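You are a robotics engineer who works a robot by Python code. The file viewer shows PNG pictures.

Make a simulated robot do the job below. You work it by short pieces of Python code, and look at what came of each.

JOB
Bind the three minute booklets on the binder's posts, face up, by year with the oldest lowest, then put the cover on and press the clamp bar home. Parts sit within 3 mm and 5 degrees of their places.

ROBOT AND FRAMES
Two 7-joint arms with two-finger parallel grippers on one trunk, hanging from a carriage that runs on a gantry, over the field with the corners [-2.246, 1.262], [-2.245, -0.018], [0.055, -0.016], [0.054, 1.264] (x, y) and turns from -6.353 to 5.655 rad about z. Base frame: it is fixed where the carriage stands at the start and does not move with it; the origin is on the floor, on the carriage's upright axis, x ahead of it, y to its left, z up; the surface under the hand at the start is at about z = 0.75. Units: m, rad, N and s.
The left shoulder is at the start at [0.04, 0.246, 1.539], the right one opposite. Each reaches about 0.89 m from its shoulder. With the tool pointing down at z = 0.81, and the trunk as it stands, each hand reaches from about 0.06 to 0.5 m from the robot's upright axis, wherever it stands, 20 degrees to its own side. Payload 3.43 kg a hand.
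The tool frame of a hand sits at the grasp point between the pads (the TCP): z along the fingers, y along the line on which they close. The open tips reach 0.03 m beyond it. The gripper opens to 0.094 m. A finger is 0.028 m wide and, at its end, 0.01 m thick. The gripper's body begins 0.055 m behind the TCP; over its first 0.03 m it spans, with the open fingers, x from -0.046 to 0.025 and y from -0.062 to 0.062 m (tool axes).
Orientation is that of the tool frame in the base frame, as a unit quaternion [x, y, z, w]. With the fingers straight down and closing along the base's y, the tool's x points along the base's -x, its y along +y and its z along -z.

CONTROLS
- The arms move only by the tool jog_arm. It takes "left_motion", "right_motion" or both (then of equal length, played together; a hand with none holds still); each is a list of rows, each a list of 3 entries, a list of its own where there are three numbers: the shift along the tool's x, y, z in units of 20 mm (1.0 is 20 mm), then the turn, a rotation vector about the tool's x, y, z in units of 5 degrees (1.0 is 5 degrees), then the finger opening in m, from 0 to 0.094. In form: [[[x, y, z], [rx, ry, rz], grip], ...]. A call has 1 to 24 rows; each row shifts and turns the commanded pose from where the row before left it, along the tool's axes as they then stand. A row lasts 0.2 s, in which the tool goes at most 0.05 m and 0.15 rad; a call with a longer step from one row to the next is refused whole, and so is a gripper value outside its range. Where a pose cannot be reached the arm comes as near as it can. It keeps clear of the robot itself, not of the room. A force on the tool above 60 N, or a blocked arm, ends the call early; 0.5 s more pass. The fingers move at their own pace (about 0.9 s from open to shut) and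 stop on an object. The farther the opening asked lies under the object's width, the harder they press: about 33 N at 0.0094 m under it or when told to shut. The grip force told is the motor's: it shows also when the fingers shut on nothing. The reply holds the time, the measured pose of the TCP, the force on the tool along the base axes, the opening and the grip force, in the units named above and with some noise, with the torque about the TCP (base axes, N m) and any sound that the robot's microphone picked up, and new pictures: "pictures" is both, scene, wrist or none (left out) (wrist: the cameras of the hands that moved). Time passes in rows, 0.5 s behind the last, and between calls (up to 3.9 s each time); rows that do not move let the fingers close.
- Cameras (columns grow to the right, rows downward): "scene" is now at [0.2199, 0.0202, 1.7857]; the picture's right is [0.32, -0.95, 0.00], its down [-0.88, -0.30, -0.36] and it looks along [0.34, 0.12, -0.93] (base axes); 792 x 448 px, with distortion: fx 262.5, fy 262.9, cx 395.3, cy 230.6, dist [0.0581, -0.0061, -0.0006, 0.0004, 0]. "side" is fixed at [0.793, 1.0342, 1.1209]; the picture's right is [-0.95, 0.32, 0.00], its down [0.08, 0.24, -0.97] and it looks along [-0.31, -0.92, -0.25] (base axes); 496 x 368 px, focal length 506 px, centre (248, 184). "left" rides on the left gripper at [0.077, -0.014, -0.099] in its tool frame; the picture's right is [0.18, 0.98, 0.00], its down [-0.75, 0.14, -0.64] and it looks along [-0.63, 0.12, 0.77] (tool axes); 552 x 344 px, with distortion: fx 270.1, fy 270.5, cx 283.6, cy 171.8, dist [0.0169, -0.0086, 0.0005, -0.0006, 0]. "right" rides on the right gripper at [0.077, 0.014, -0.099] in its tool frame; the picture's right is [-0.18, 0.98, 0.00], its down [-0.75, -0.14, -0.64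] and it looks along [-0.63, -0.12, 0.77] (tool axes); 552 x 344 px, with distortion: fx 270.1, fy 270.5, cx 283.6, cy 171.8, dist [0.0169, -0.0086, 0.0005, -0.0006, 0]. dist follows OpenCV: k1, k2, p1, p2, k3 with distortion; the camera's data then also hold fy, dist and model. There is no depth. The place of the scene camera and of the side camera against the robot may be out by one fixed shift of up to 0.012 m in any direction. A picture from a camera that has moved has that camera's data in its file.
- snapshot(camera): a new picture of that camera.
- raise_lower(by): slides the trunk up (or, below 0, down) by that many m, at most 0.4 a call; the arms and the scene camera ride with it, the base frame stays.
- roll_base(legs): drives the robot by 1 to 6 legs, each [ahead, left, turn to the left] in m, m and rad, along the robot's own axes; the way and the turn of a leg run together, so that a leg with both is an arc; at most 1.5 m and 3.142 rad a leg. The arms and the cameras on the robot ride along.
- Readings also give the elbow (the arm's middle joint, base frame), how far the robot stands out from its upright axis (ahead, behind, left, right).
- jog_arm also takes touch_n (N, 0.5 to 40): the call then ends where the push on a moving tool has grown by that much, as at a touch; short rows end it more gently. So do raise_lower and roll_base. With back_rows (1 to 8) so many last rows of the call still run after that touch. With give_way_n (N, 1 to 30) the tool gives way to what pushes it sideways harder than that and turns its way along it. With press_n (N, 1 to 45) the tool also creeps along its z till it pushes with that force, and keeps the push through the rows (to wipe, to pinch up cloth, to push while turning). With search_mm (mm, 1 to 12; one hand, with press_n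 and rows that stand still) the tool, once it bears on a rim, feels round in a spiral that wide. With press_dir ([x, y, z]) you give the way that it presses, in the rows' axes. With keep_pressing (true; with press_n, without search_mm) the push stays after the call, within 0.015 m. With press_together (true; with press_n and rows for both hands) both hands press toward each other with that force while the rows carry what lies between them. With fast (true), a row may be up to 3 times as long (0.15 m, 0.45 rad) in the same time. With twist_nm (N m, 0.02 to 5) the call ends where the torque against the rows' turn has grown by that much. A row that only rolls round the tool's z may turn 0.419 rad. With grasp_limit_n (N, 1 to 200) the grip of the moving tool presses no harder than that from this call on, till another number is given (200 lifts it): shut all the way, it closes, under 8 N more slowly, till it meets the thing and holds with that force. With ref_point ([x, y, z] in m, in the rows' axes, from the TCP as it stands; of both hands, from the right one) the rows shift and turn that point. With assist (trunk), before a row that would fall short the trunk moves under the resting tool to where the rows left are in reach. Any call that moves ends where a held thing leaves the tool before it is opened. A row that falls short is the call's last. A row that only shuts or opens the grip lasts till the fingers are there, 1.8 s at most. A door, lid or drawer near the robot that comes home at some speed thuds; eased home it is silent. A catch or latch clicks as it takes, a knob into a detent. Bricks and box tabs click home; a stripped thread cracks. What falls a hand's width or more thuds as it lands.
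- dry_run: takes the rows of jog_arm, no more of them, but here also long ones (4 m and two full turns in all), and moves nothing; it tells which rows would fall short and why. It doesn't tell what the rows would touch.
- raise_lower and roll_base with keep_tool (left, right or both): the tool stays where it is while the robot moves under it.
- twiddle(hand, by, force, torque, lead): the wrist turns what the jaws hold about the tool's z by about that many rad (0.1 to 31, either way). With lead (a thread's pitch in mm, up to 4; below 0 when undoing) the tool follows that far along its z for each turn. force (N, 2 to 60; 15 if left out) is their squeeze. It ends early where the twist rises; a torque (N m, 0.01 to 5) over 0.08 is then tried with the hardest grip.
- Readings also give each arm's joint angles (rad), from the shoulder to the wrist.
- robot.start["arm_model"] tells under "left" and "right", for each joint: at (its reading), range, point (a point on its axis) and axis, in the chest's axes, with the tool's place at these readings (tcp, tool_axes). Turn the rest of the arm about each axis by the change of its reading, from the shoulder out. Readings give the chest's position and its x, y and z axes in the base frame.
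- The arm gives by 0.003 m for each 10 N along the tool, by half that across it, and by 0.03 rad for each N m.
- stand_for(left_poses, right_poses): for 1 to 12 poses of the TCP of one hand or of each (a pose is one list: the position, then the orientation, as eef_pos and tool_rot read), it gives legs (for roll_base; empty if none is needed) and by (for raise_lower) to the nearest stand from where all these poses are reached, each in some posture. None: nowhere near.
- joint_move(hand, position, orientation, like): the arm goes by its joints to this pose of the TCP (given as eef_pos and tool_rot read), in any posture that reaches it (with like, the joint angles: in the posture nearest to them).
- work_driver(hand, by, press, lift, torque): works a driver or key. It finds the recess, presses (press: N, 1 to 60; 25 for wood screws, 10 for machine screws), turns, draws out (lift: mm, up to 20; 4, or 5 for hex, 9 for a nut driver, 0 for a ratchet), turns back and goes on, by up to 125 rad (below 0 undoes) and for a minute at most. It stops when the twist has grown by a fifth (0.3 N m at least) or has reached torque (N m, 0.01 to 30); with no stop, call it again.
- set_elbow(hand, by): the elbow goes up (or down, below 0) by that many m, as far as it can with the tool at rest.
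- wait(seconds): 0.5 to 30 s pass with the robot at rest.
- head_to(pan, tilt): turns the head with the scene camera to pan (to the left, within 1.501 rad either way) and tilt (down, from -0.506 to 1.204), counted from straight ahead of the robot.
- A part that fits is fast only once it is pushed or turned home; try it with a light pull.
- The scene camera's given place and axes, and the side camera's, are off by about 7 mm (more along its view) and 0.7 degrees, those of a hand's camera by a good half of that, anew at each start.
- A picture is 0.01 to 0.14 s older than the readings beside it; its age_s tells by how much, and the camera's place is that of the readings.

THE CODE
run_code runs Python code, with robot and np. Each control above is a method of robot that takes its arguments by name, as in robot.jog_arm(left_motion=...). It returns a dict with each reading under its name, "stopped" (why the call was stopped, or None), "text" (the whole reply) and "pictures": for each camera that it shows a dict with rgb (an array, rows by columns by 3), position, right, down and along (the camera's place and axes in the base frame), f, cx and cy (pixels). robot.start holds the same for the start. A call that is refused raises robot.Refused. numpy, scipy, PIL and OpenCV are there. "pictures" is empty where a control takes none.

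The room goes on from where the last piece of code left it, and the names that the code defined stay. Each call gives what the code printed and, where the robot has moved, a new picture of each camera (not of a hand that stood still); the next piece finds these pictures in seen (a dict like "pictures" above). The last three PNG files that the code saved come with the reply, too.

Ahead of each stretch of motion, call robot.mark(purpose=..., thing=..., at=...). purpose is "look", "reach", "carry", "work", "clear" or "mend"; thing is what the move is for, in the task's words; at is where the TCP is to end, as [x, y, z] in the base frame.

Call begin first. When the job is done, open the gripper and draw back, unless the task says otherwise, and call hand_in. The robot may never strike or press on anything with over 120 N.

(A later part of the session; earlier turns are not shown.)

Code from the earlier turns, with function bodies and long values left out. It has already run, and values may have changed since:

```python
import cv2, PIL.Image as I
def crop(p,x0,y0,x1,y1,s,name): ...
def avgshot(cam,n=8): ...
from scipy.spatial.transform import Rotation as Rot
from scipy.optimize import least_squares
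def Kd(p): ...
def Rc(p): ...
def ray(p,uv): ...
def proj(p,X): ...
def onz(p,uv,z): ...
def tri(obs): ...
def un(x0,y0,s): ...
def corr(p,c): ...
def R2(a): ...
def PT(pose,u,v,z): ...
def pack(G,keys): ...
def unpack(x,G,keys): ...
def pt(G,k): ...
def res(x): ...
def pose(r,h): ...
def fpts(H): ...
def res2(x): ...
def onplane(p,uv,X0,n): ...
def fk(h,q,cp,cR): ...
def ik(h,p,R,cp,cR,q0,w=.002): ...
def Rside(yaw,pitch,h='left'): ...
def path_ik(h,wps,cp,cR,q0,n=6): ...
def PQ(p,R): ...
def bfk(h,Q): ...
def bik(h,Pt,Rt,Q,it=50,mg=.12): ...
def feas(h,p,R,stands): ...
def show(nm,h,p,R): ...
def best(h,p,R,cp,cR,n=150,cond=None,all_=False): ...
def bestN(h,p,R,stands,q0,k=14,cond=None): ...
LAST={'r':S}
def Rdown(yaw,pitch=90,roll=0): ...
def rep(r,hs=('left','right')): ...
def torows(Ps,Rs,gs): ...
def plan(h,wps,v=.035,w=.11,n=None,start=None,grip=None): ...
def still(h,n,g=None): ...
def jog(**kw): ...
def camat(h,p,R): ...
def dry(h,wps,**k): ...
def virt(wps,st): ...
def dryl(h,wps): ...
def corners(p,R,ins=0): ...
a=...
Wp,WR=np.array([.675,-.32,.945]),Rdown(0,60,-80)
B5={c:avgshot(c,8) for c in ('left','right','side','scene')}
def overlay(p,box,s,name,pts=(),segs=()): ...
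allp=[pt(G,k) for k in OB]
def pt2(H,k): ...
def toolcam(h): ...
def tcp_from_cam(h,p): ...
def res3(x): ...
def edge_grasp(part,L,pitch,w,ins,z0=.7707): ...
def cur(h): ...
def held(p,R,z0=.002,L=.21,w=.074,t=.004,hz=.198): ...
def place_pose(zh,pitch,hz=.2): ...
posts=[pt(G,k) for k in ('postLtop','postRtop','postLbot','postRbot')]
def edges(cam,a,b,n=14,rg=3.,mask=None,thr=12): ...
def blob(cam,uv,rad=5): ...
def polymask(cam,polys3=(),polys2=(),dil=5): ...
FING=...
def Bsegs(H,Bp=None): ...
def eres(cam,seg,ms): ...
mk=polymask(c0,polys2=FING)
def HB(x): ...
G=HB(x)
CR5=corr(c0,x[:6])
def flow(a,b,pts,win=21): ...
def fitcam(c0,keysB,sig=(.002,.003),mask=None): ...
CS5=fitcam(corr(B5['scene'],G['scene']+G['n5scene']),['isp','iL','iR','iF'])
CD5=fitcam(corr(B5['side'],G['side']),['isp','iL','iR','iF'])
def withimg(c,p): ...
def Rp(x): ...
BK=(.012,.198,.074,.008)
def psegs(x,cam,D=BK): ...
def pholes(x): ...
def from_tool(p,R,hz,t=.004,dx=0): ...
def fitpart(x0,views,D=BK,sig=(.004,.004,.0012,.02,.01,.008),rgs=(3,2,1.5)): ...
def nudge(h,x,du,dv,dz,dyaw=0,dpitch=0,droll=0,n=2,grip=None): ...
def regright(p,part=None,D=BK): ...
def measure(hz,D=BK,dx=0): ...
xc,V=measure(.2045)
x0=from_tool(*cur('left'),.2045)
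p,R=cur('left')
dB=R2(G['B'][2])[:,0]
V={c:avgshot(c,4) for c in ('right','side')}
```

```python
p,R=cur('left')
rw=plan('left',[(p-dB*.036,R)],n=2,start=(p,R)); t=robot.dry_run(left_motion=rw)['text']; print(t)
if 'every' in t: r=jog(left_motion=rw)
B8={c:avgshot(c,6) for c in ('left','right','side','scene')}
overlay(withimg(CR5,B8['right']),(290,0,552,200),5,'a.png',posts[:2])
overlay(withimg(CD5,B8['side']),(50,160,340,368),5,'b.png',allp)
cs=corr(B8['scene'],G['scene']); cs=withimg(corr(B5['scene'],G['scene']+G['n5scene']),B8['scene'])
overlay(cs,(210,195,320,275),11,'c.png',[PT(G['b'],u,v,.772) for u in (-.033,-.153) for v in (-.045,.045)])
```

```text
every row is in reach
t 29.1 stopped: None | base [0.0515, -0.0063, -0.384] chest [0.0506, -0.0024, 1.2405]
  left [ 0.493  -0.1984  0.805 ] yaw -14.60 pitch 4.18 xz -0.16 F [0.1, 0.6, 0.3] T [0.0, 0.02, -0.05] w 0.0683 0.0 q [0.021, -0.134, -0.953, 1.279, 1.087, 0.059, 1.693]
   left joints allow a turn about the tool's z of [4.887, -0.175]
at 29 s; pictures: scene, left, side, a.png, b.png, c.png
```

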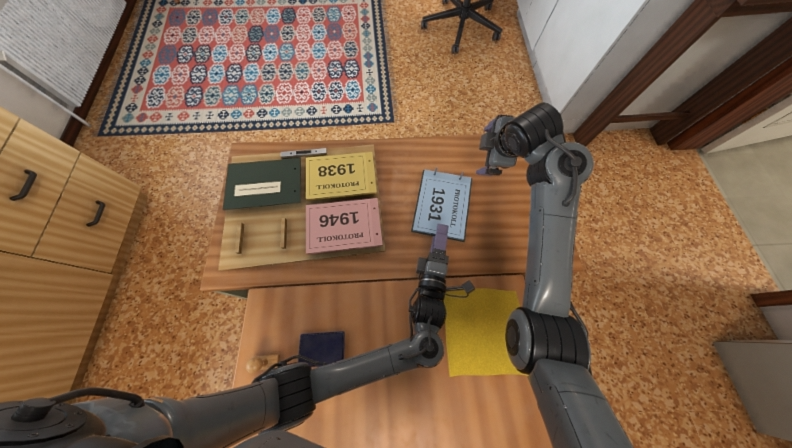

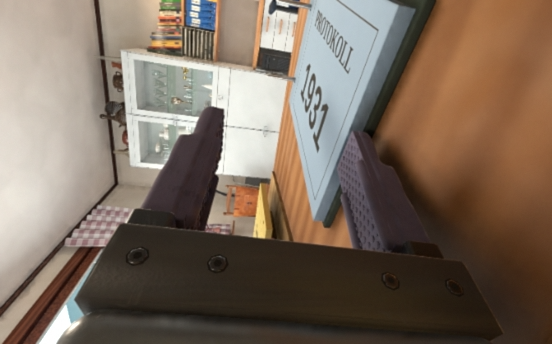

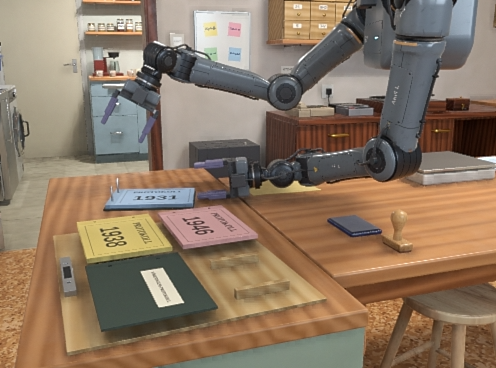

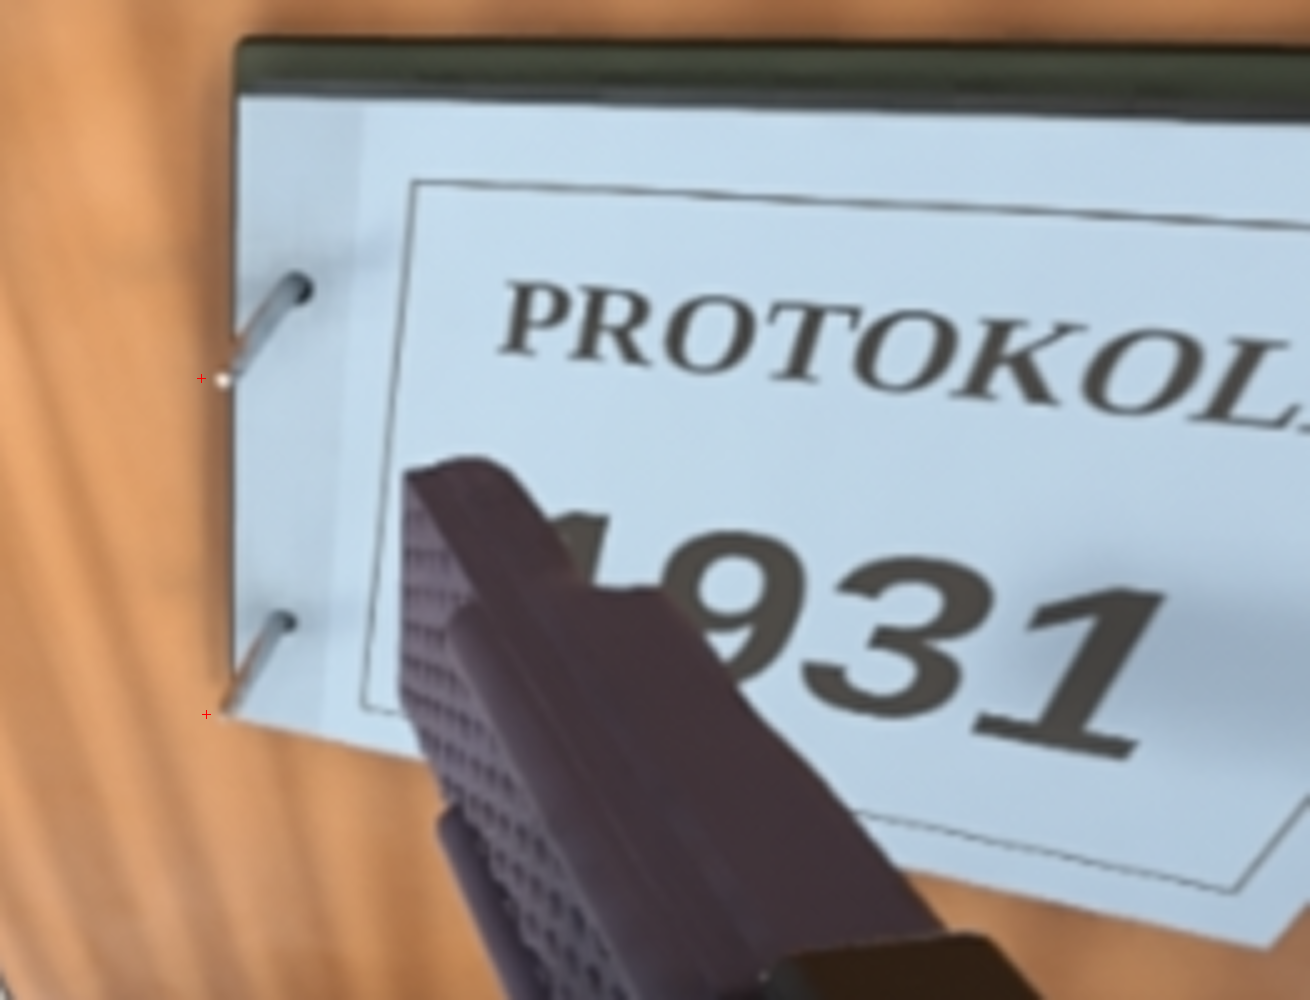

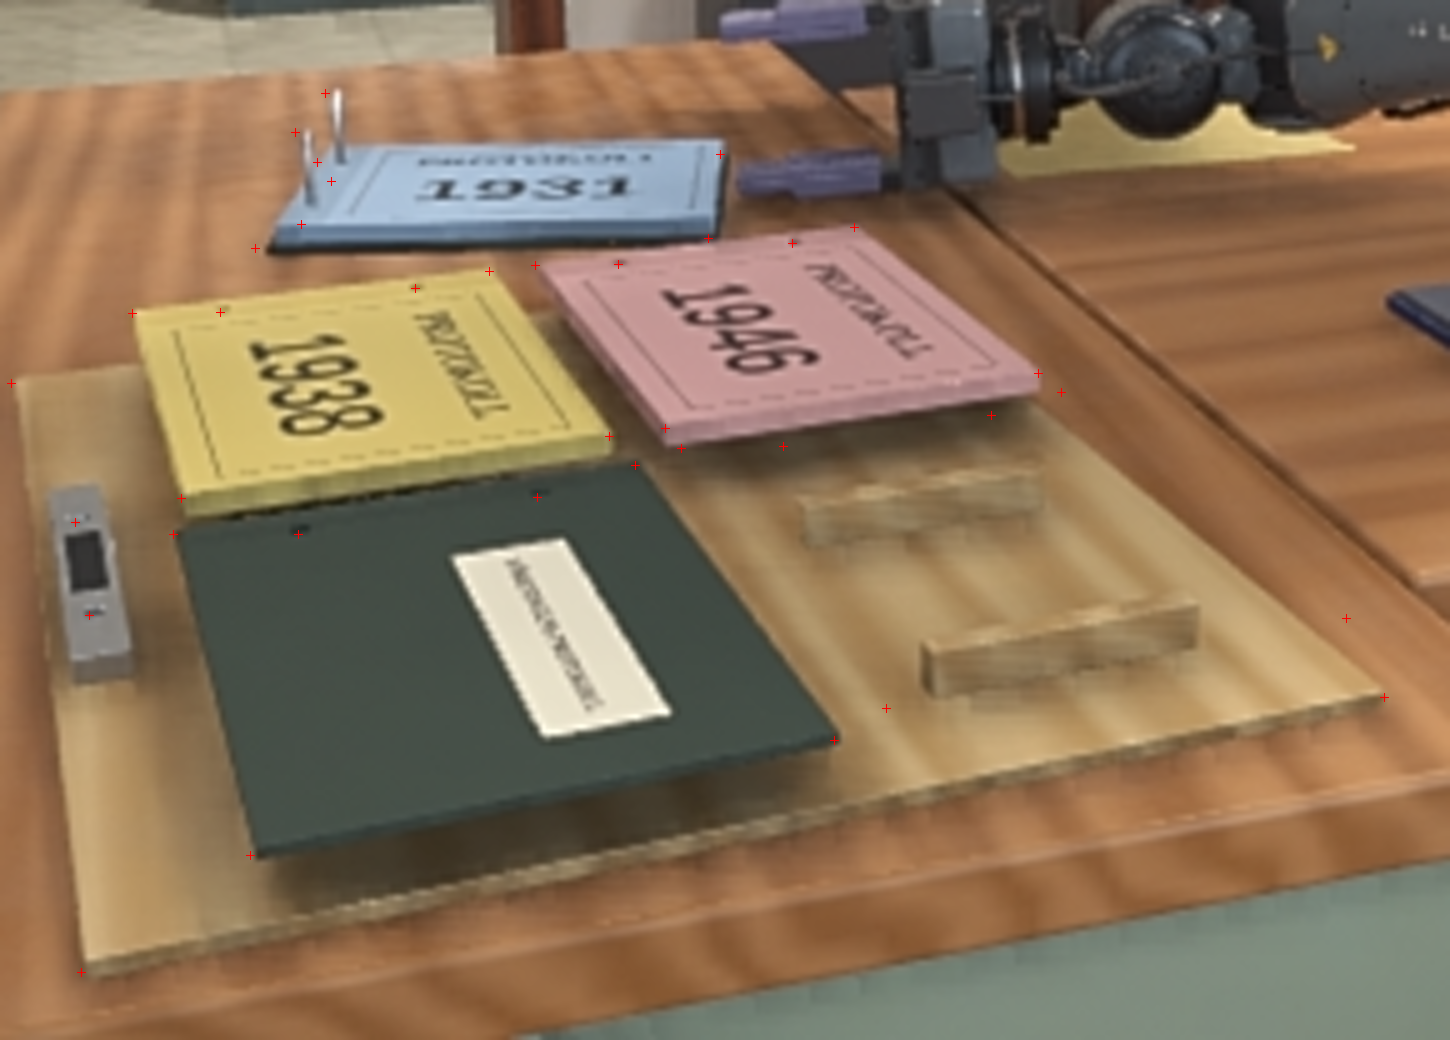

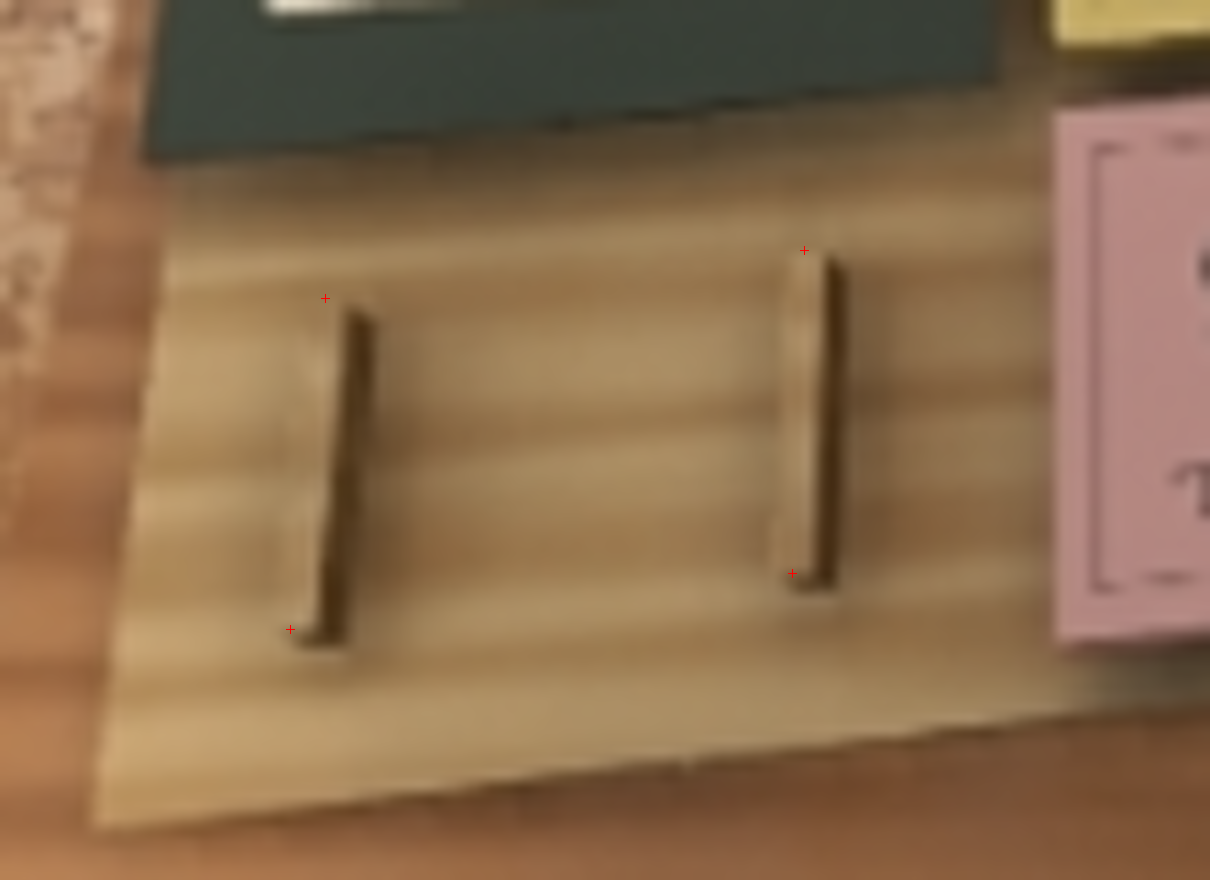

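```python
r8=un(290,0,5)
t0=[onz(CR5,un(290,0,7)(*uv),.8025) for uv in ((281,528),)]; t1=[onz(CR5,r8(*uv),.8025) for uv in ((222,380),(225,714))]
print(t0,t1,posts[:2])
def Rpress(yaw,pitch): return Rside(yaw,pitch,'left')
def press_pose(part,u,v,z,yaw=20,pitch=30):
    R=Rpress(yaw,pitch); return PT(part,u,v,z)-R@[-.0135,.056,.029],R
pp=press_pose(G['y'],.001,-.018,.79); print(pp[0])
r=LAST['r']; cp=np.array(r['chest position']); cR=np.array(r['chest axes']).T
for nm,q,e,m,pts in path_ik('right',[('',*pp),('',pp[0]-[0,0,.02],pp[1])],cp,cR,r['right_joint angles']): print(np.round(q,2),e,m,pts[3],pts[4])
rwR=dry('right',[(pp[0]+[0,-.07,.04],Rpress(16,38)),pp,(pp[0]-[0,0,.02],pp[1])])
gp,gR=edge_grasp(G['y'],.195,10,.05,.024,z0=.80); dy=R2(G['y'][2])[:,0]; print(gp)
p,R=cur('left')
WL=[(p+[.003,.025,.045],Rside(-18,6)),([.59,.06,.865],Rside(-52,8)),(gp-dy*.04+[-.02,-.005,.02],Rside(-82,10)),(gp-dy*.04,gR)]
rwL=dry('left',WL+[(gp,gR)])
```

```text
[array([ 0.7145, -0.2973,  0.8025])] [array([ 0.7106, -0.2962,  0.8025]), array([ 0.7301, -0.2196,  0.8025])] [array([ 0.7344, -0.2199,  0.8029]), array([ 0.7142, -0.2973,  0.8029])]
[ 0.7285 -0.0309  0.853 ]
[ 0.71 -0.26 -0.87  0.82 -0.12 -0.43 -1.14] 1.2141148999337365e-05 0.14313676044373064 [ 0.2463 -0.2282  1.0108] [ 0.5068 -0.1261  0.958 ]
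[ 0.72 -0.28 -0.88  0.73 -0.1  -0.36 -1.14] 1.0281659768851623e-06 0.1214622405848671 [ 0.2486 -0.2214  1.014 ] [ 0.5065 -0.124   0.9426]
11 every row is in reach
[0.7256 0.1791 0.8257]
18 every row is in reach
at 29 s; pictures: scene, side
```

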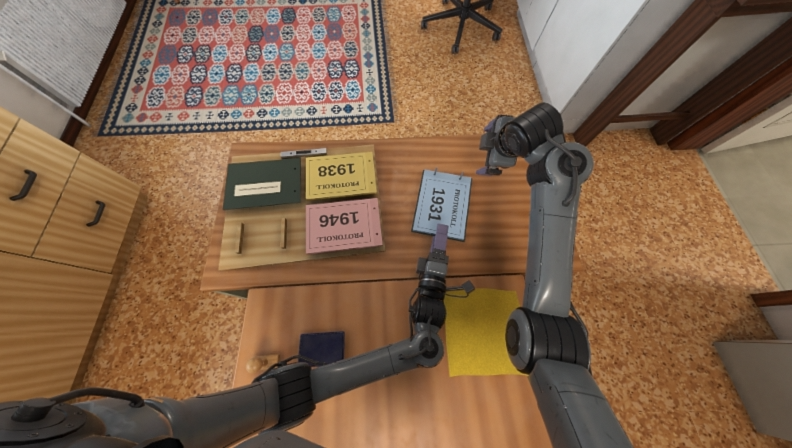

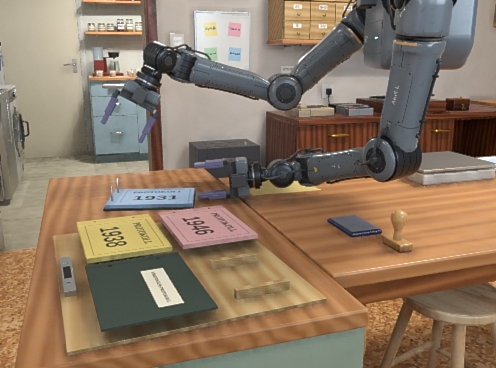

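```python
G['B0']=G['B'].copy(); G['B']=np.array([.7204,-.2576,-.2535])
pp=press_pose(G['y'],.001,-.018,.787)
rwL=plan('left',WL,n=17,start=(p,R),grip=.05)
for i in range(3): rwL[i][2]=.068
rwR=still('right',5)+plan('right',[(pp[0]+[0,-.06,.04],Rpress(16,38)),pp],n=12,start=cur('right'))
t=robot.dry_run(left_motion=rwL,right_motion=rwR)['text']; print(t)
if 'every' in t:
    robot.mark(purpose='reach',thing='minute booklet 1938',at=list(gp))
    r=jog(left_motion=rwL,right_motion=rwR); print(pp[0],gp-dy*.04)
    a,Ra=cur('right'); tip=a+Ra@[-.0135,.056,.029]; print('tip',tip,R2(G['y'][2]).T@(tip-[*G['y'][:2],0]))
    V={c:avgshot(c,4) for c in ('right','left')}
    overlay(corr(V['right'],G['right']),(250,0,552,230),4,'a.png',allp+[tip,np.r_[tip[:2],.78]])
    overlay(corr(V['left'],G['left']),(220,0,490,260),4,'b.png',allp)
```

```text
every row is in reach
t 32.9 stopped: None | base [0.0515, -0.0063, -0.384] chest [0.0502, -0.0025, 1.2405]
  left [0.7189 0.2217 0.8256] yaw -85.77 pitch 9.74 xz -0.03 F [-0.5, 0.2, 0.2] T [0.02, 0.01, 0.01] w 0.0503 0.1 q [0.745, 0.937, -1.281, 0.679, -0.258, 1.37, 2.285]
  right [ 0.7272 -0.0308  0.8499] yaw 20.24 pitch 29.59 xz -0.14 F [-0.8, 0.3, 0.4] T [0.01, 0.02, 0.01] w 0.0937 0.0 q [0.723, -0.25, -0.897, 0.812, -0.117, -0.412, -1.107]
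   left joints allow a turn about the tool's z of [6.283, -1.222]
   right joints allow a turn about the tool's z of [0.175, -3.665]
[ 0.7285 -0.0309  0.85  ] [0.7228 0.219  0.8257]
tip [ 0.7198 -0.0196  0.7869] [ 0.0012 -0.0193  0.7869]
Traceback (most recent call last):
  File "code31", line 13, in <module>
    overlay(corr(V['right'],G['right']),(250,0,552,230),4,'a.png',allp+[tip,np.r_[tip[:2],.78]])
    ~~~~~~~^^^^^^^^^^^^^^^^^^^^^^^^^^^^^^^^^^^^^^^^^^^^^^^^^^^^^^^^^^^^^^^^^^^^^^^^^^^^^^^^^^^^^
  File "code17", line 11, in overlay
    u=f(X)[0]; cv2.drawMarker(im,(int(round(u[0])),int(round(u[1]))),(255,0,0),cv2.MARKER_CROSS,9,1)
               ~~~~~~~~~~~~~~^^^^^^^^^^^^^^^^^^^^^^^^^^^^^^^^^^^^^^^^^^^^^^^^^^^^^^^^^^^^^^^^^^^^^^^
cv2.error: OpenCV(4.12.0) :-1: error: (-5:Bad argument) in function 'drawMarker'
> Overload resolution failed:
>  - Can't parse 'position'. Sequence item with index 0 has a wrong type
>  - Can't parse 'position'. Sequence item with index 0 has a wrong type
at 33 s; pictures: scene, right, left, side
```

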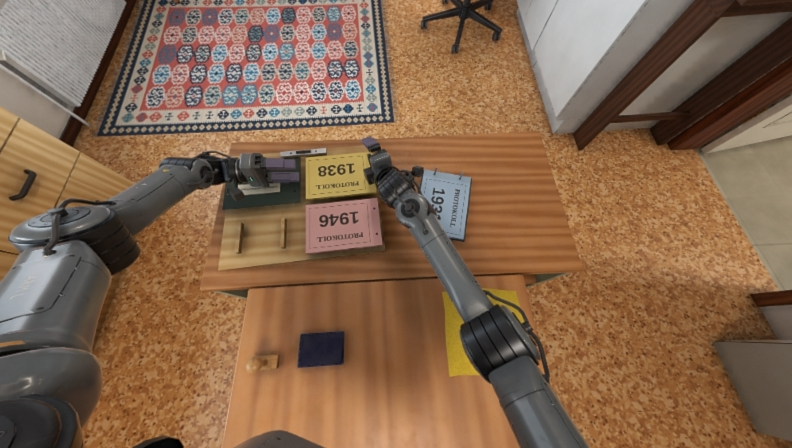

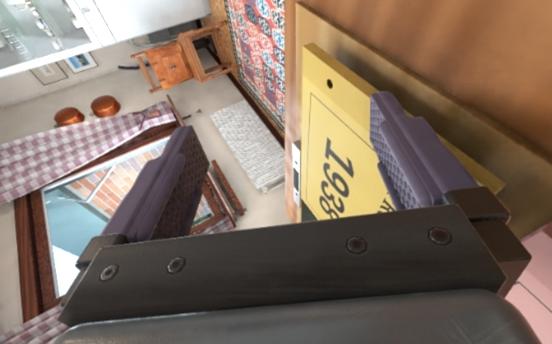

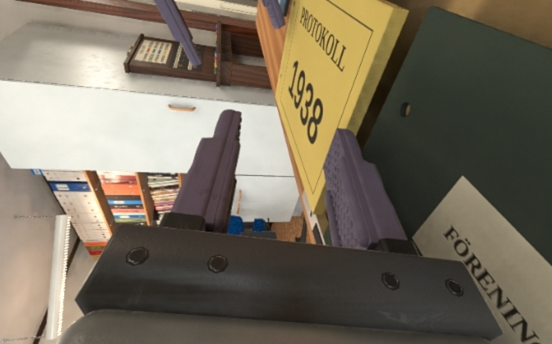

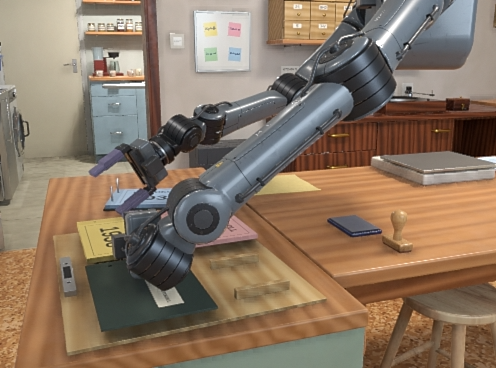

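```python
def overlay(p,box,s,name,pts=(),segs=()):
    x0,y0,x1,y1=box
    im=cv2.resize(np.ascontiguousarray(p['rgb'][y0:y1,x0:x1]),None,fx=s,fy=s,interpolation=cv2.INTER_CUBIC)
    def f(X):
        d=np.array(X)-p['position']
        if d@p['along']<.45*np.linalg.norm(d): return None
        u=((proj(p,X)[0]-[x0,y0]+.5)*s-.5); return (int(round(u[0])),int(round(u[1])))
    for X in pts:
        if f(X): cv2.drawMarker(im,f(X),(255,0,0),cv2.MARKER_CROSS,9,1)
    for a,b in segs:
        for X in np.linspace(a,b,16):
            if f(X): cv2.circle(im,f(X),2,(255,0,0),-1)
    I.fromarray(im).save(name)
robot.mark(purpose='work',thing='minute booklet 1938 (tip its free edge up)',at=list(a-[0,0,.0135]))
r=jog(right_motion=plan('right',[(a-[0,0,.0135],Ra)],n=5,start=(a,Ra))+still('right',2),touch_n=14)
def tilted(part,ang,piv=-.026):
    Rt=R2(part[2])@Rot.from_euler('y',np.radians(ang)).as_matrix(); o=PT(part,piv,0,.772)
    return lambda u,v,z:o+Rt@[u-piv,v,z]
V={c:avgshot(c,4) for c in ('right','left','scene')}
f=tilted(G['y'],12)
overlay(corr(V['left'],G['left']),(180,0,450,260),4,'a.png',[],[(f(-.198,-.074,0),f(-.198,.074,0)),(f(-.198,-.074,.008),f(-.198,.074,.008))])
overlay(corr(V['right'],G['right']),(200,0,552,230),4,'b.png',[f(0,.04,.008)],[(f(.012,.074,.008),f(-.198,.074,.008))])
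```

```text
t 34.4 stopped: None | base [0.0516, -0.0063, -0.384] chest [0.0508, -0.0026, 1.2404]
  right [ 0.7283 -0.0312  0.8392] yaw 20.24 pitch 29.59 xz -0.14 F [-0.6, -1.0, 3.7] T [-0.02, 0.07, -0.04] w 0.0936 0.0 q [0.728, -0.264, -0.901, 0.759, -0.108, -0.374, -1.11]
   left_mean force [0.32, -0.15, 0.25]
   right_mean force [-0.27, -0.93, 4.54]
   right joints allow a turn about the tool's z of [0.175, -3.665]
at 34 s; pictures: scene, right, side, a.png, b.png
```

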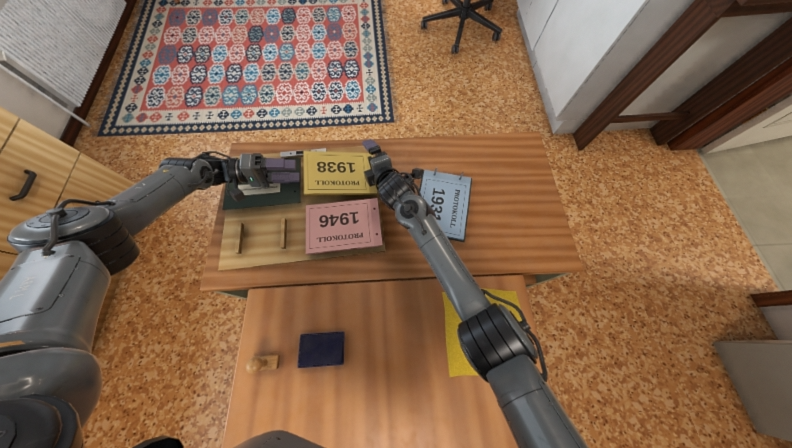

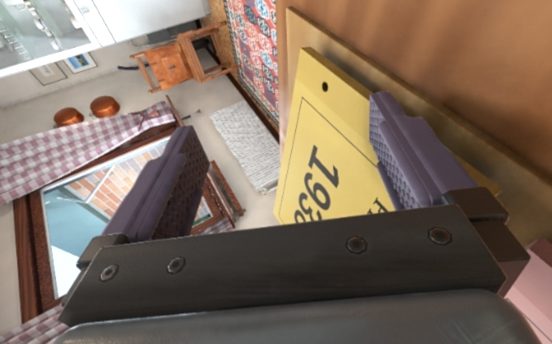

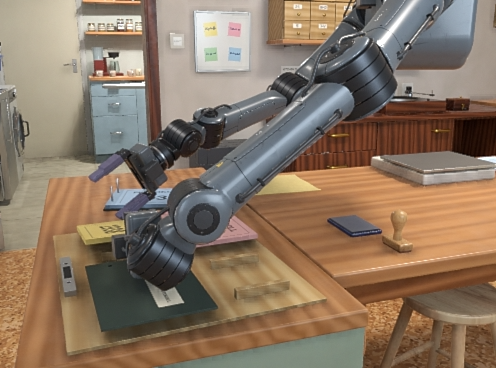

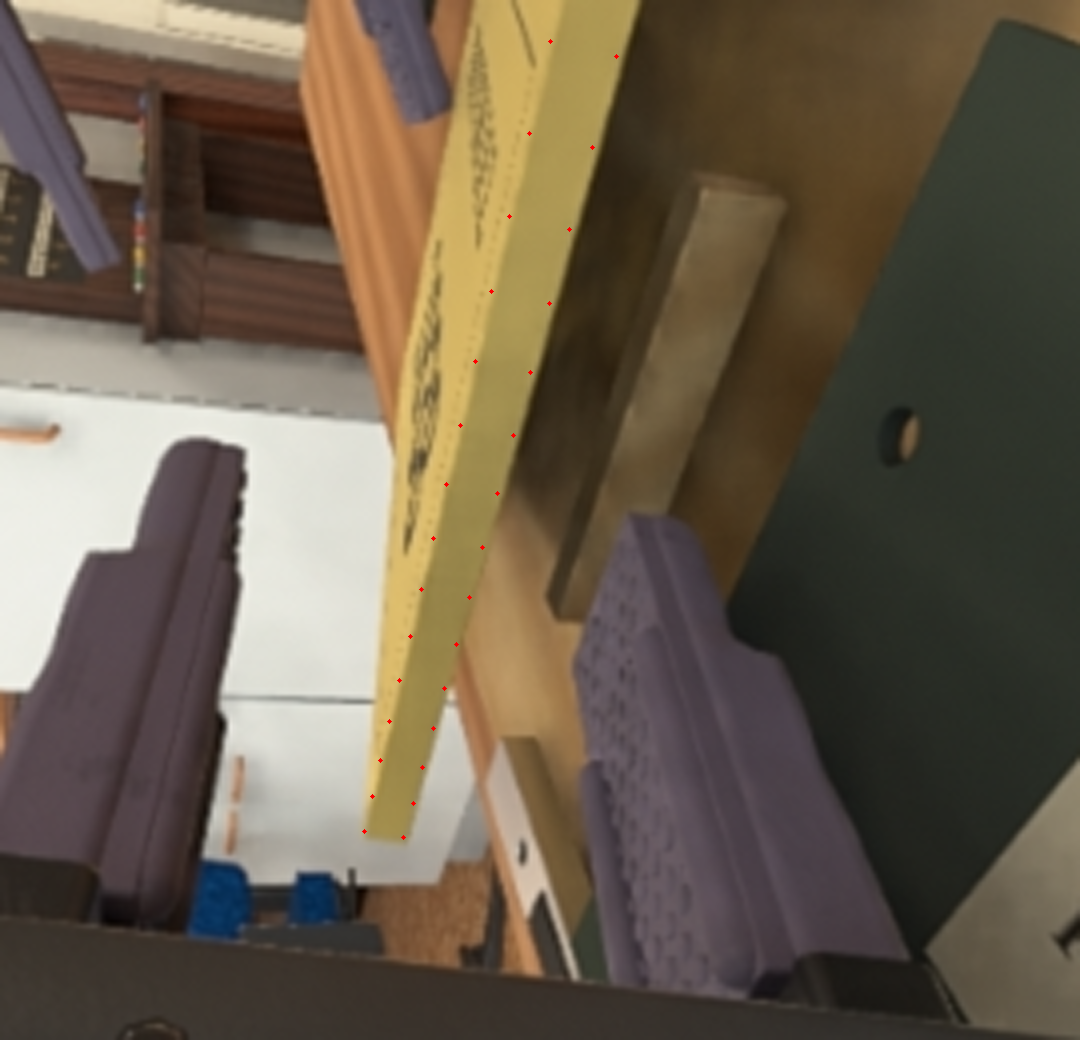

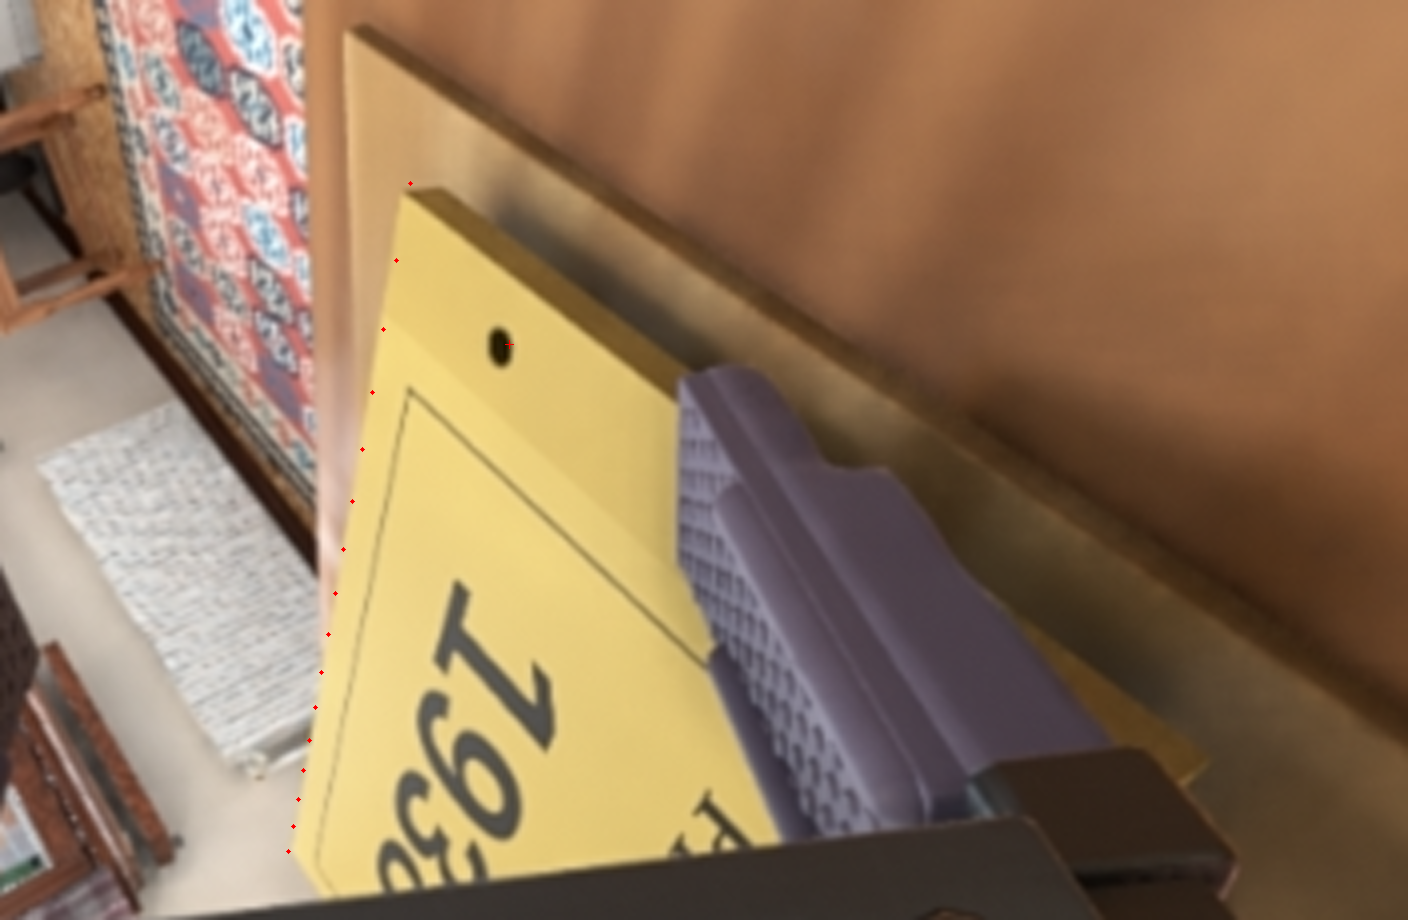

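```python
BK=(.012,.198,.074,.009)
f=tilted(G['y'],13.6); gR=Rside(np.degrees(G['y'][2]),13.6); gp=f(-.198-.006,0,.004); print(gp,gp+gR@[0,.0505,-.075])
robot.mark(purpose='reach',thing='minute booklet 1938',at=list(gp))
st=cur('left')
r=jog(left_motion=plan('left',[(gp,gR)],n=4,start=st,grip=.034),touch_n=7)
if not r['stopped']:
    r=jog(left_motion=still('left',1,0.0)+still('left',2,0.0)); print(r['right_contact_force'])
```

```text
[0.7255 0.1806 0.8177] [0.7197 0.2652 0.7863]
t 37.3 stopped: None | base [0.0515, -0.0063, -0.384] chest [0.0508, -0.0026, 1.2404]
  left [0.7239 0.1803 0.8154] yaw -86.25 pitch 13.49 xz 0.05 F [-0.7, -0.4, -0.6] T [0.02, 0.01, 0.0] w 0.0346 0.0 q [0.78, 0.923, -1.312, 0.764, -0.29, 1.229, 2.272]
   left joints allow a turn about the tool's z of [6.283, -1.396]
t 38.7 stopped: None | base [0.0515, -0.0063, -0.384] chest [0.0508, -0.0026, 1.2404]
  left [0.7243 0.1803 0.8156] yaw -86.33 pitch 13.32 xz -0.02 F [-1.0, 0.1, -0.2] T [-0.02, 0.02, 0.03] w 0.0085 33.7 q [0.78, 0.923, -1.312, 0.763, -0.29, 1.23, 2.274]
   left_mean force [-0.06, 0.39, -0.19]
   right_mean force [0.37, -1.07, 2.95]
   left joints allow a turn about the tool's z of [6.283, -1.396]
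[-0.1, -0.8, 2.7]
at 39 s; pictures: scene, left, side
```

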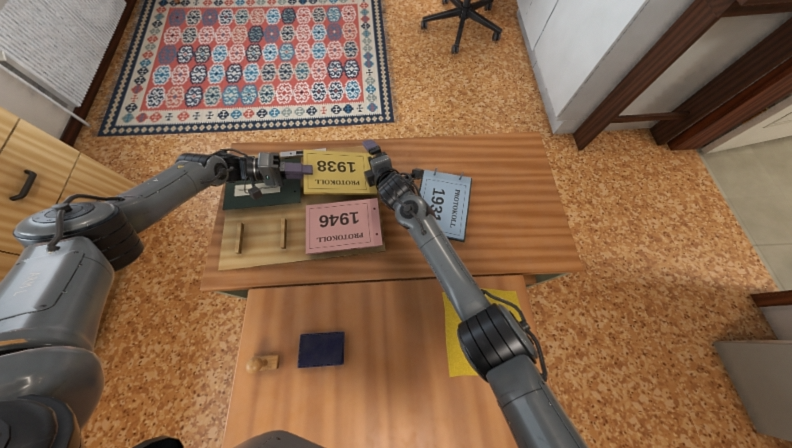

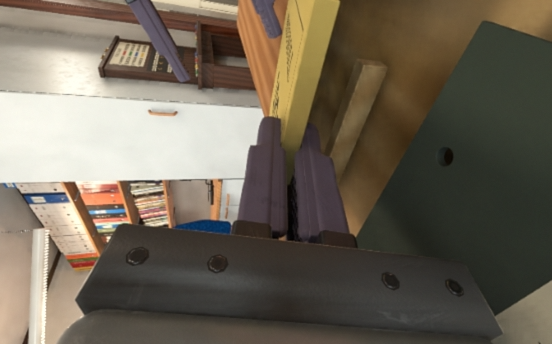

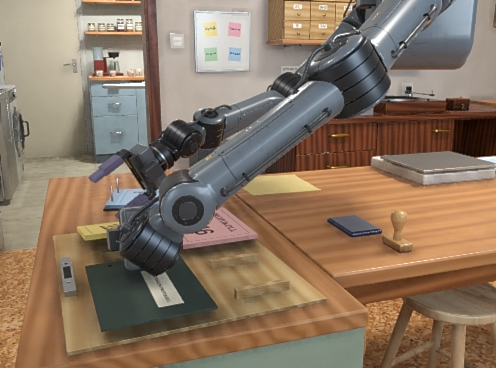

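```python
a,Ra=cur('right')
rw=dry('right',[(a+[-.004,-.02,.035],Rpress(18,34)),(Wp,WR)],start=(a,Ra),v=.04)
robot.mark(purpose='clear',thing='minute booklet 1938',at=list(Wp))
r=jog(right_motion=rw)
def reg(ref,new,X,win=17,sig=(.003,.005),show=True):
    """ref: registered camera with picture; new: camera guess with picture; X: 3D points on level faces"""
    ga=cv2.cvtColor(ref['rgb'],cv2.COLOR_RGB2GRAY).astype(np.float32); gb=cv2.cvtColor(new['rgb'],cv2.COLOR_RGB2GRAY).astype(np.float32)
    x=np.zeros(6); h=win//2
    for it in range(3):
        c=corr(new,x); obs=[]
        for P_ in X:
            Q=np.array(P_)+np.array([[0,0,0],[.01,0,0],[0,.01,0]]); ua=proj(ref,Q); ub=proj(c,Q)
            o=np.round(ub[0])-h
            if min(ua[0].min(),ub[0].min())<h: continue
            M=cv2.getAffineTransform((ub-o).astype(np.float32),ua.astype(np.float32))
            T=cv2.warpAffine(ga,M,(win,win),flags=cv2.INTER_CUBIC|cv2.WARP_INVERSE_MAP,borderMode=cv2.BORDER_REPLICATE)
            W_=np.array([[1,0,o[0]],[0,1,o[1]]],np.float32)
            try: cc,W_=cv2.findTransformECC(T,gb,W_,cv2.MOTION_TRANSLATION,(3,60,1e-5),None,3 if it==0 else 1)
            except cv2.error: continue
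            if cc>.85: obs.append((P_,ub[0]+W_[:,2]-o))
        f=lambda x:np.r_[(proj(corr(new,x),[a for a,b in obs])-[b for a,b in obs]).ravel()/.2,x[:3]/sig[0],x[3:]/sig[1]]
        s=least_squares(f,x,loss='soft_l1',x_scale=.001); x=s.x
    if show: print('reg',len(obs),x,np.round(s.fun[:-6]*.2,2))
    return corr(new,x)
CR8=withimg(CR5,B8['right'])
x_blue=fitpart(np.r_[G['B'][:2],.764,G['B'][2],0,0],[(CR8,['sp','Rt','L','F1'],0,mk,.7)],BK,sig=(.004,.004,.0005,.02,.002,.002))
B9={c:avgshot(c,6) for c in ('right','scene','left')}
Xb=[onz(CR8,r8(*uv),.764) for uv in [(296,290),(283,622),(413,181),(240,97),(365,707),(530,310),(760,335),(1000,360),(1130,660),(1233,890),(1268,945),(880,690)]]
CR9=reg(CR8,corr(B9['right'],G['right']),Xb)
posts=[pt(G,k) for k in ('postLtop','postRtop','postLbot','postRbot')]
overlay(CR9,(315,0,385,160),9,'a.png',posts[:2]+[PT(G['B'],0,v,.764) for v in (.04,-.04)],[Bsegs(G)['R']])
p6,R6=cur('left'); hp=held(p6,R6,.0065)
overlay(withimg(corr(B5['scene'],G['scene']+G['n5scene']),B9['scene']),(280,135,400,210),10,'b.png',hp)
```

```text
10 every row is in reach
t 41.3 stopped: None | base [0.0515, -0.0063, -0.384] chest [0.0504, -0.0025, 1.2403]
  right [ 0.6764 -0.316   0.9446] yaw 0.53 pitch 60.37 xz -5.05 F [-0.2, -0.5, 0.1] T [0.01, -0.01, 0.01] w 0.0942 0.0 q [0.749, -0.126, -0.127, 1.18, -0.63, -1.398, -0.956]
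   right joints allow a turn about the tool's z of [2.618, -4.189]
    sp 12 -0.13 0.31    Rt 9 0.05 0.07    L 5 -0.23 0.05    F1 3 -0.14 0.06
rel binder u,v mm -0.52 1.01  ztop 0.7648  yaw 0.05 pitch 0.05 roll 0.04 sd [0.2824 0.3443 0.5241 2.6661]
reg 12 [-0.0007  0.0005 -0.0015 -0.0008  0.0002  0.0007] [-0.12  0.05 -0.04  0.05  0.04  0.14  0.15 -0.1  -0.04 -0.11 -0.04  0.04  0.01 -0.02 -0.01 -0.06  0.01  0.05 -0.02  0.08  0.08 -0.07 -0.03 -0.05]
at 41 s; pictures: scene, right, side, a.png, b.png
```

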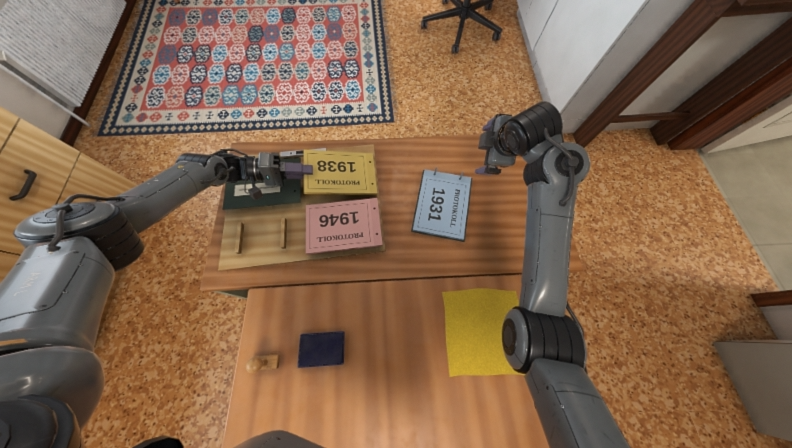

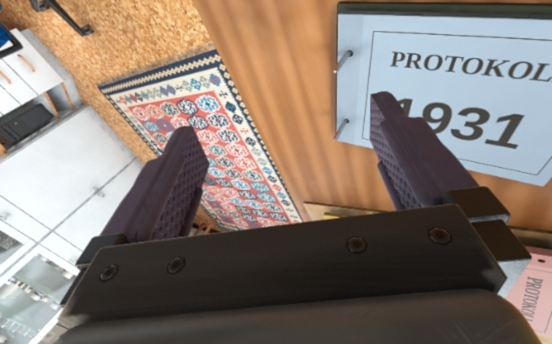

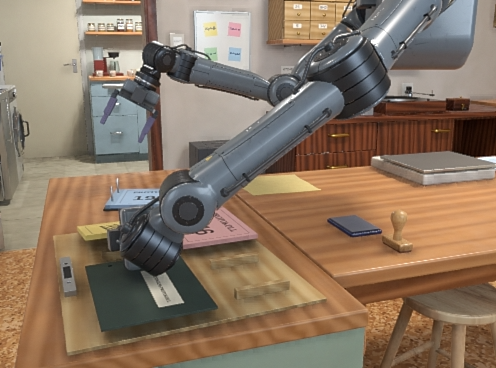

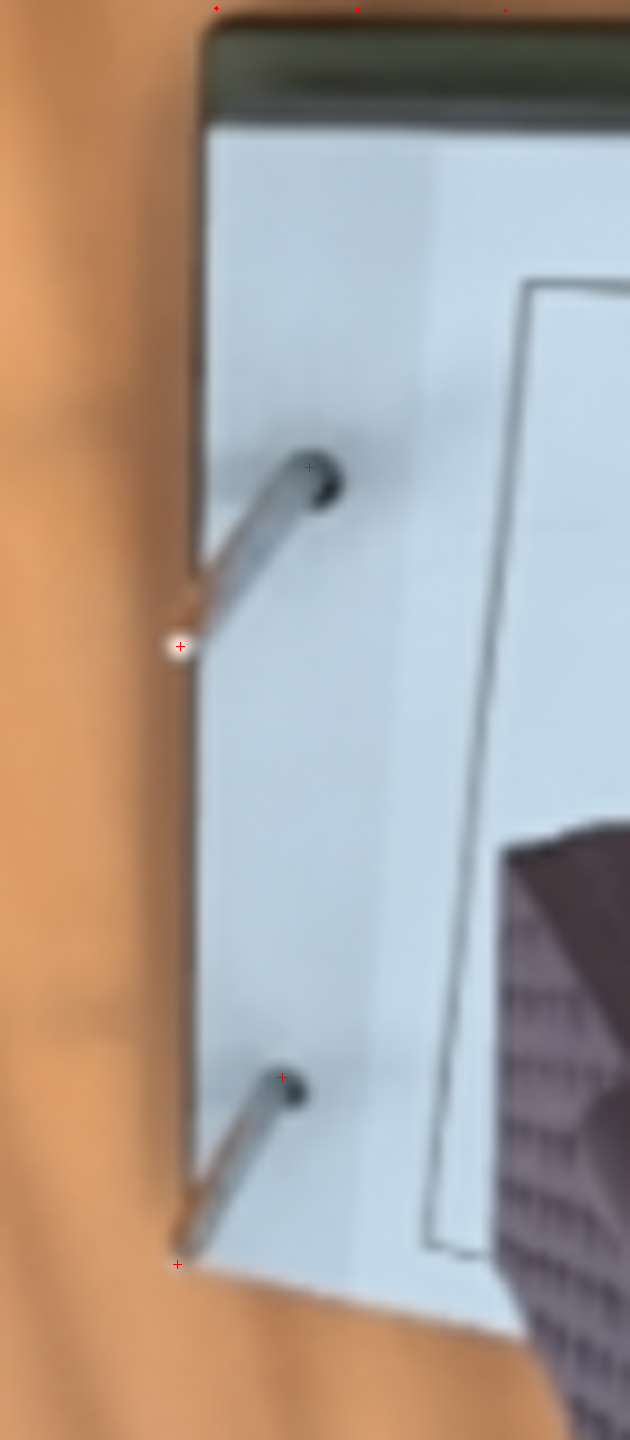

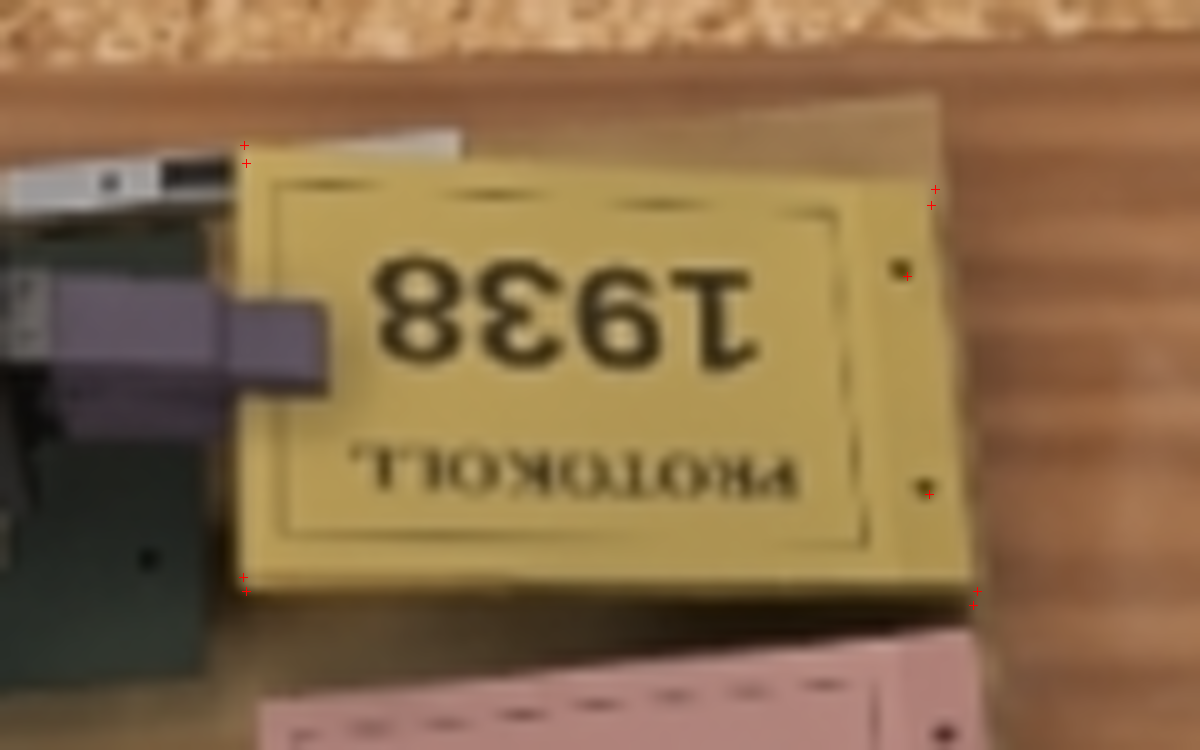

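```python
def place_pose(zh,pitch,hz=.2,dx=0,dyaw=0):
    R=Rside(np.degrees(G['B'][2])+dyaw,pitch); return PT(G['B'],0,0,zh)-R@[dx,0,hz],R
REF={'right':CR9,'scene':withimg(CS5,B9['scene'])}
def measure(hz,D=None,dx=0,hr=(5,2.2),ks=('sp','Rt','L')):
    D=BK if D is None else D
    V={c:avgshot(c,4) for c in ('left','right','side','scene')}
    p,R=tcp_from_cam('left',V['left']); p_,R_=pose(LAST['r'],'left'); p=(p+p_)/2; R=Rot.from_matrix([R,R_]).mean().as_matrix()
    x0=from_tool(p,R,hz,D[3]/2,dx); print('kin',R2(G['B'][2]).T@(x0[:3]-[*G['B'][:2],0]),np.degrees(x0[3:]-[G['B'][2],0,0]))
    u=proj(REF['right'],pt(G,'B+-'))[0]
    print('drift right',np.round(flow(REF['right'],V['right'],[(150,100),(250,150),(int(u[0])+2,max(int(u[1]),3))]),2).tolist(),'scene',np.round(np.nanmedian(flow(B5['scene'],V['scene'],[(300,130),(420,135),(250,110)]),0),2))
    vr=(withimg(REF['right'],V['right']),list(ks),hr[0],mk,.7); vs=(withimg(REF['scene'],V['scene']),['sp','L','R'],hr[1],None,.7); vd=(withimg(CD5,V['side']),['sp','L','R'],0,None,.8)
    fitpart(x0,[vr],D); fitpart(x0,[vs,vd],D); x=fitpart(x0,[vr,vs,vd],D)
    overlay(vr[0],(290,20,400,170),7,'a.png',pholes(x)+[PT(G['B'],0,v,x[2]) for v in (.04,-.04)])
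    overlay(vd[0],(90,140,260,220),8,'b.png')
    return x,V
hov=place_pose(.817,3,.203,-.002)
Wc=[(p6+[-.002,0,.032],Rside(-85,6)),([.63,.03,.862],Rside(-52,3)),(hov[0]+[.016,.06,.022],Rside(-22,3)),hov]
rw=plan('left',Wc,v=.033,w=.1,start=(p6,R6)); t=robot.dry_run(left_motion=rw)['text']; print(len(rw),t)
if 'every row' in t:
    robot.mark(purpose='carry',thing='minute booklet 1938',at=list(place_pose(.79,4,.203,-.002)[0]))
    r=jog(left_motion=rw); print(r['left_elbow'],hov[0])
    xc,V=measure(.203,dx=-.002)
```

```text
17 every row is in reach
t 45.5 stopped: None | base [0.0515, -0.0063, -0.384] chest [0.0501, -0.0022, 1.2394]
  left [ 0.5234 -0.2098  0.8254] yaw -14.36 pitch 3.35 xz -0.04 F [-0.6, 0.6, -2.1] T [0.05, 0.22, -0.02] w 0.0084 33.6 q [0.086, -0.147, -0.925, 1.274, 1.063, 0.019, 1.672]
   left joints allow a turn about the tool's z of [4.887, 0.0]
[0.1922, 0.1284, 0.9114] [ 0.5237 -0.2087  0.8276]
kin [-0.0001 -0.0003  0.8185] [0.0526 3.4016 0.0399]
drift right [[0.15, 0.12, 1.0], [0.08, 0.11, 1.0], [0.08, -0.17, 0.99]] scene [0.03 0.07 1.  ]
    sp 12 -0.09 0.12    Rt 8 -0.03 0.12    L 4 -0.02 0.03   holes [-0.03  0.01 -0.06  0.03]
rel binder u,v mm 0.34 -1.18  ztop 0.8184  yaw 0.31 pitch 3.33 roll -0.01 sd [0.4923 0.502  0.8153 3.1268]
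    sp 12 0.04 0.07    L 12 -0.12 0.11    R 12 0.01 0.30   holes [-0.08 -0.1  -0.03  0.05]
    sp 12 -0.07 0.09    L 12 -0.01 0.09    R 12 -0.07 0.24
rel binder u,v mm -1.04 -0.07  ztop 0.8173  yaw 0.23 pitch 3.44 roll 0.03 sd [0.6432 0.437  0.686  4.2899]
    sp 12 -0.26 0.13    Rt 8 0.08 0.11    L 4 -0.15 0.03   holes [ 0.04 -0.15  0.03  0.03]
    sp 12 0.47 0.07    L 12 -0.21 0.22    R 12 -0.05 0.20   holes [-0.03 -0.54 -0.04 -0.39]
    sp 12 0.38 0.03    L 12 -0.10 0.10    R 11 0.29 0.15
rel binder u,v mm 0.94 -0.02  ztop 0.8167  yaw 0.49 pitch 3.51 roll 0.39 sd [0.2266 0.199  0.3452 2.1758]
at 46 s; pictures: scene, left, side, a.png, b.png
```

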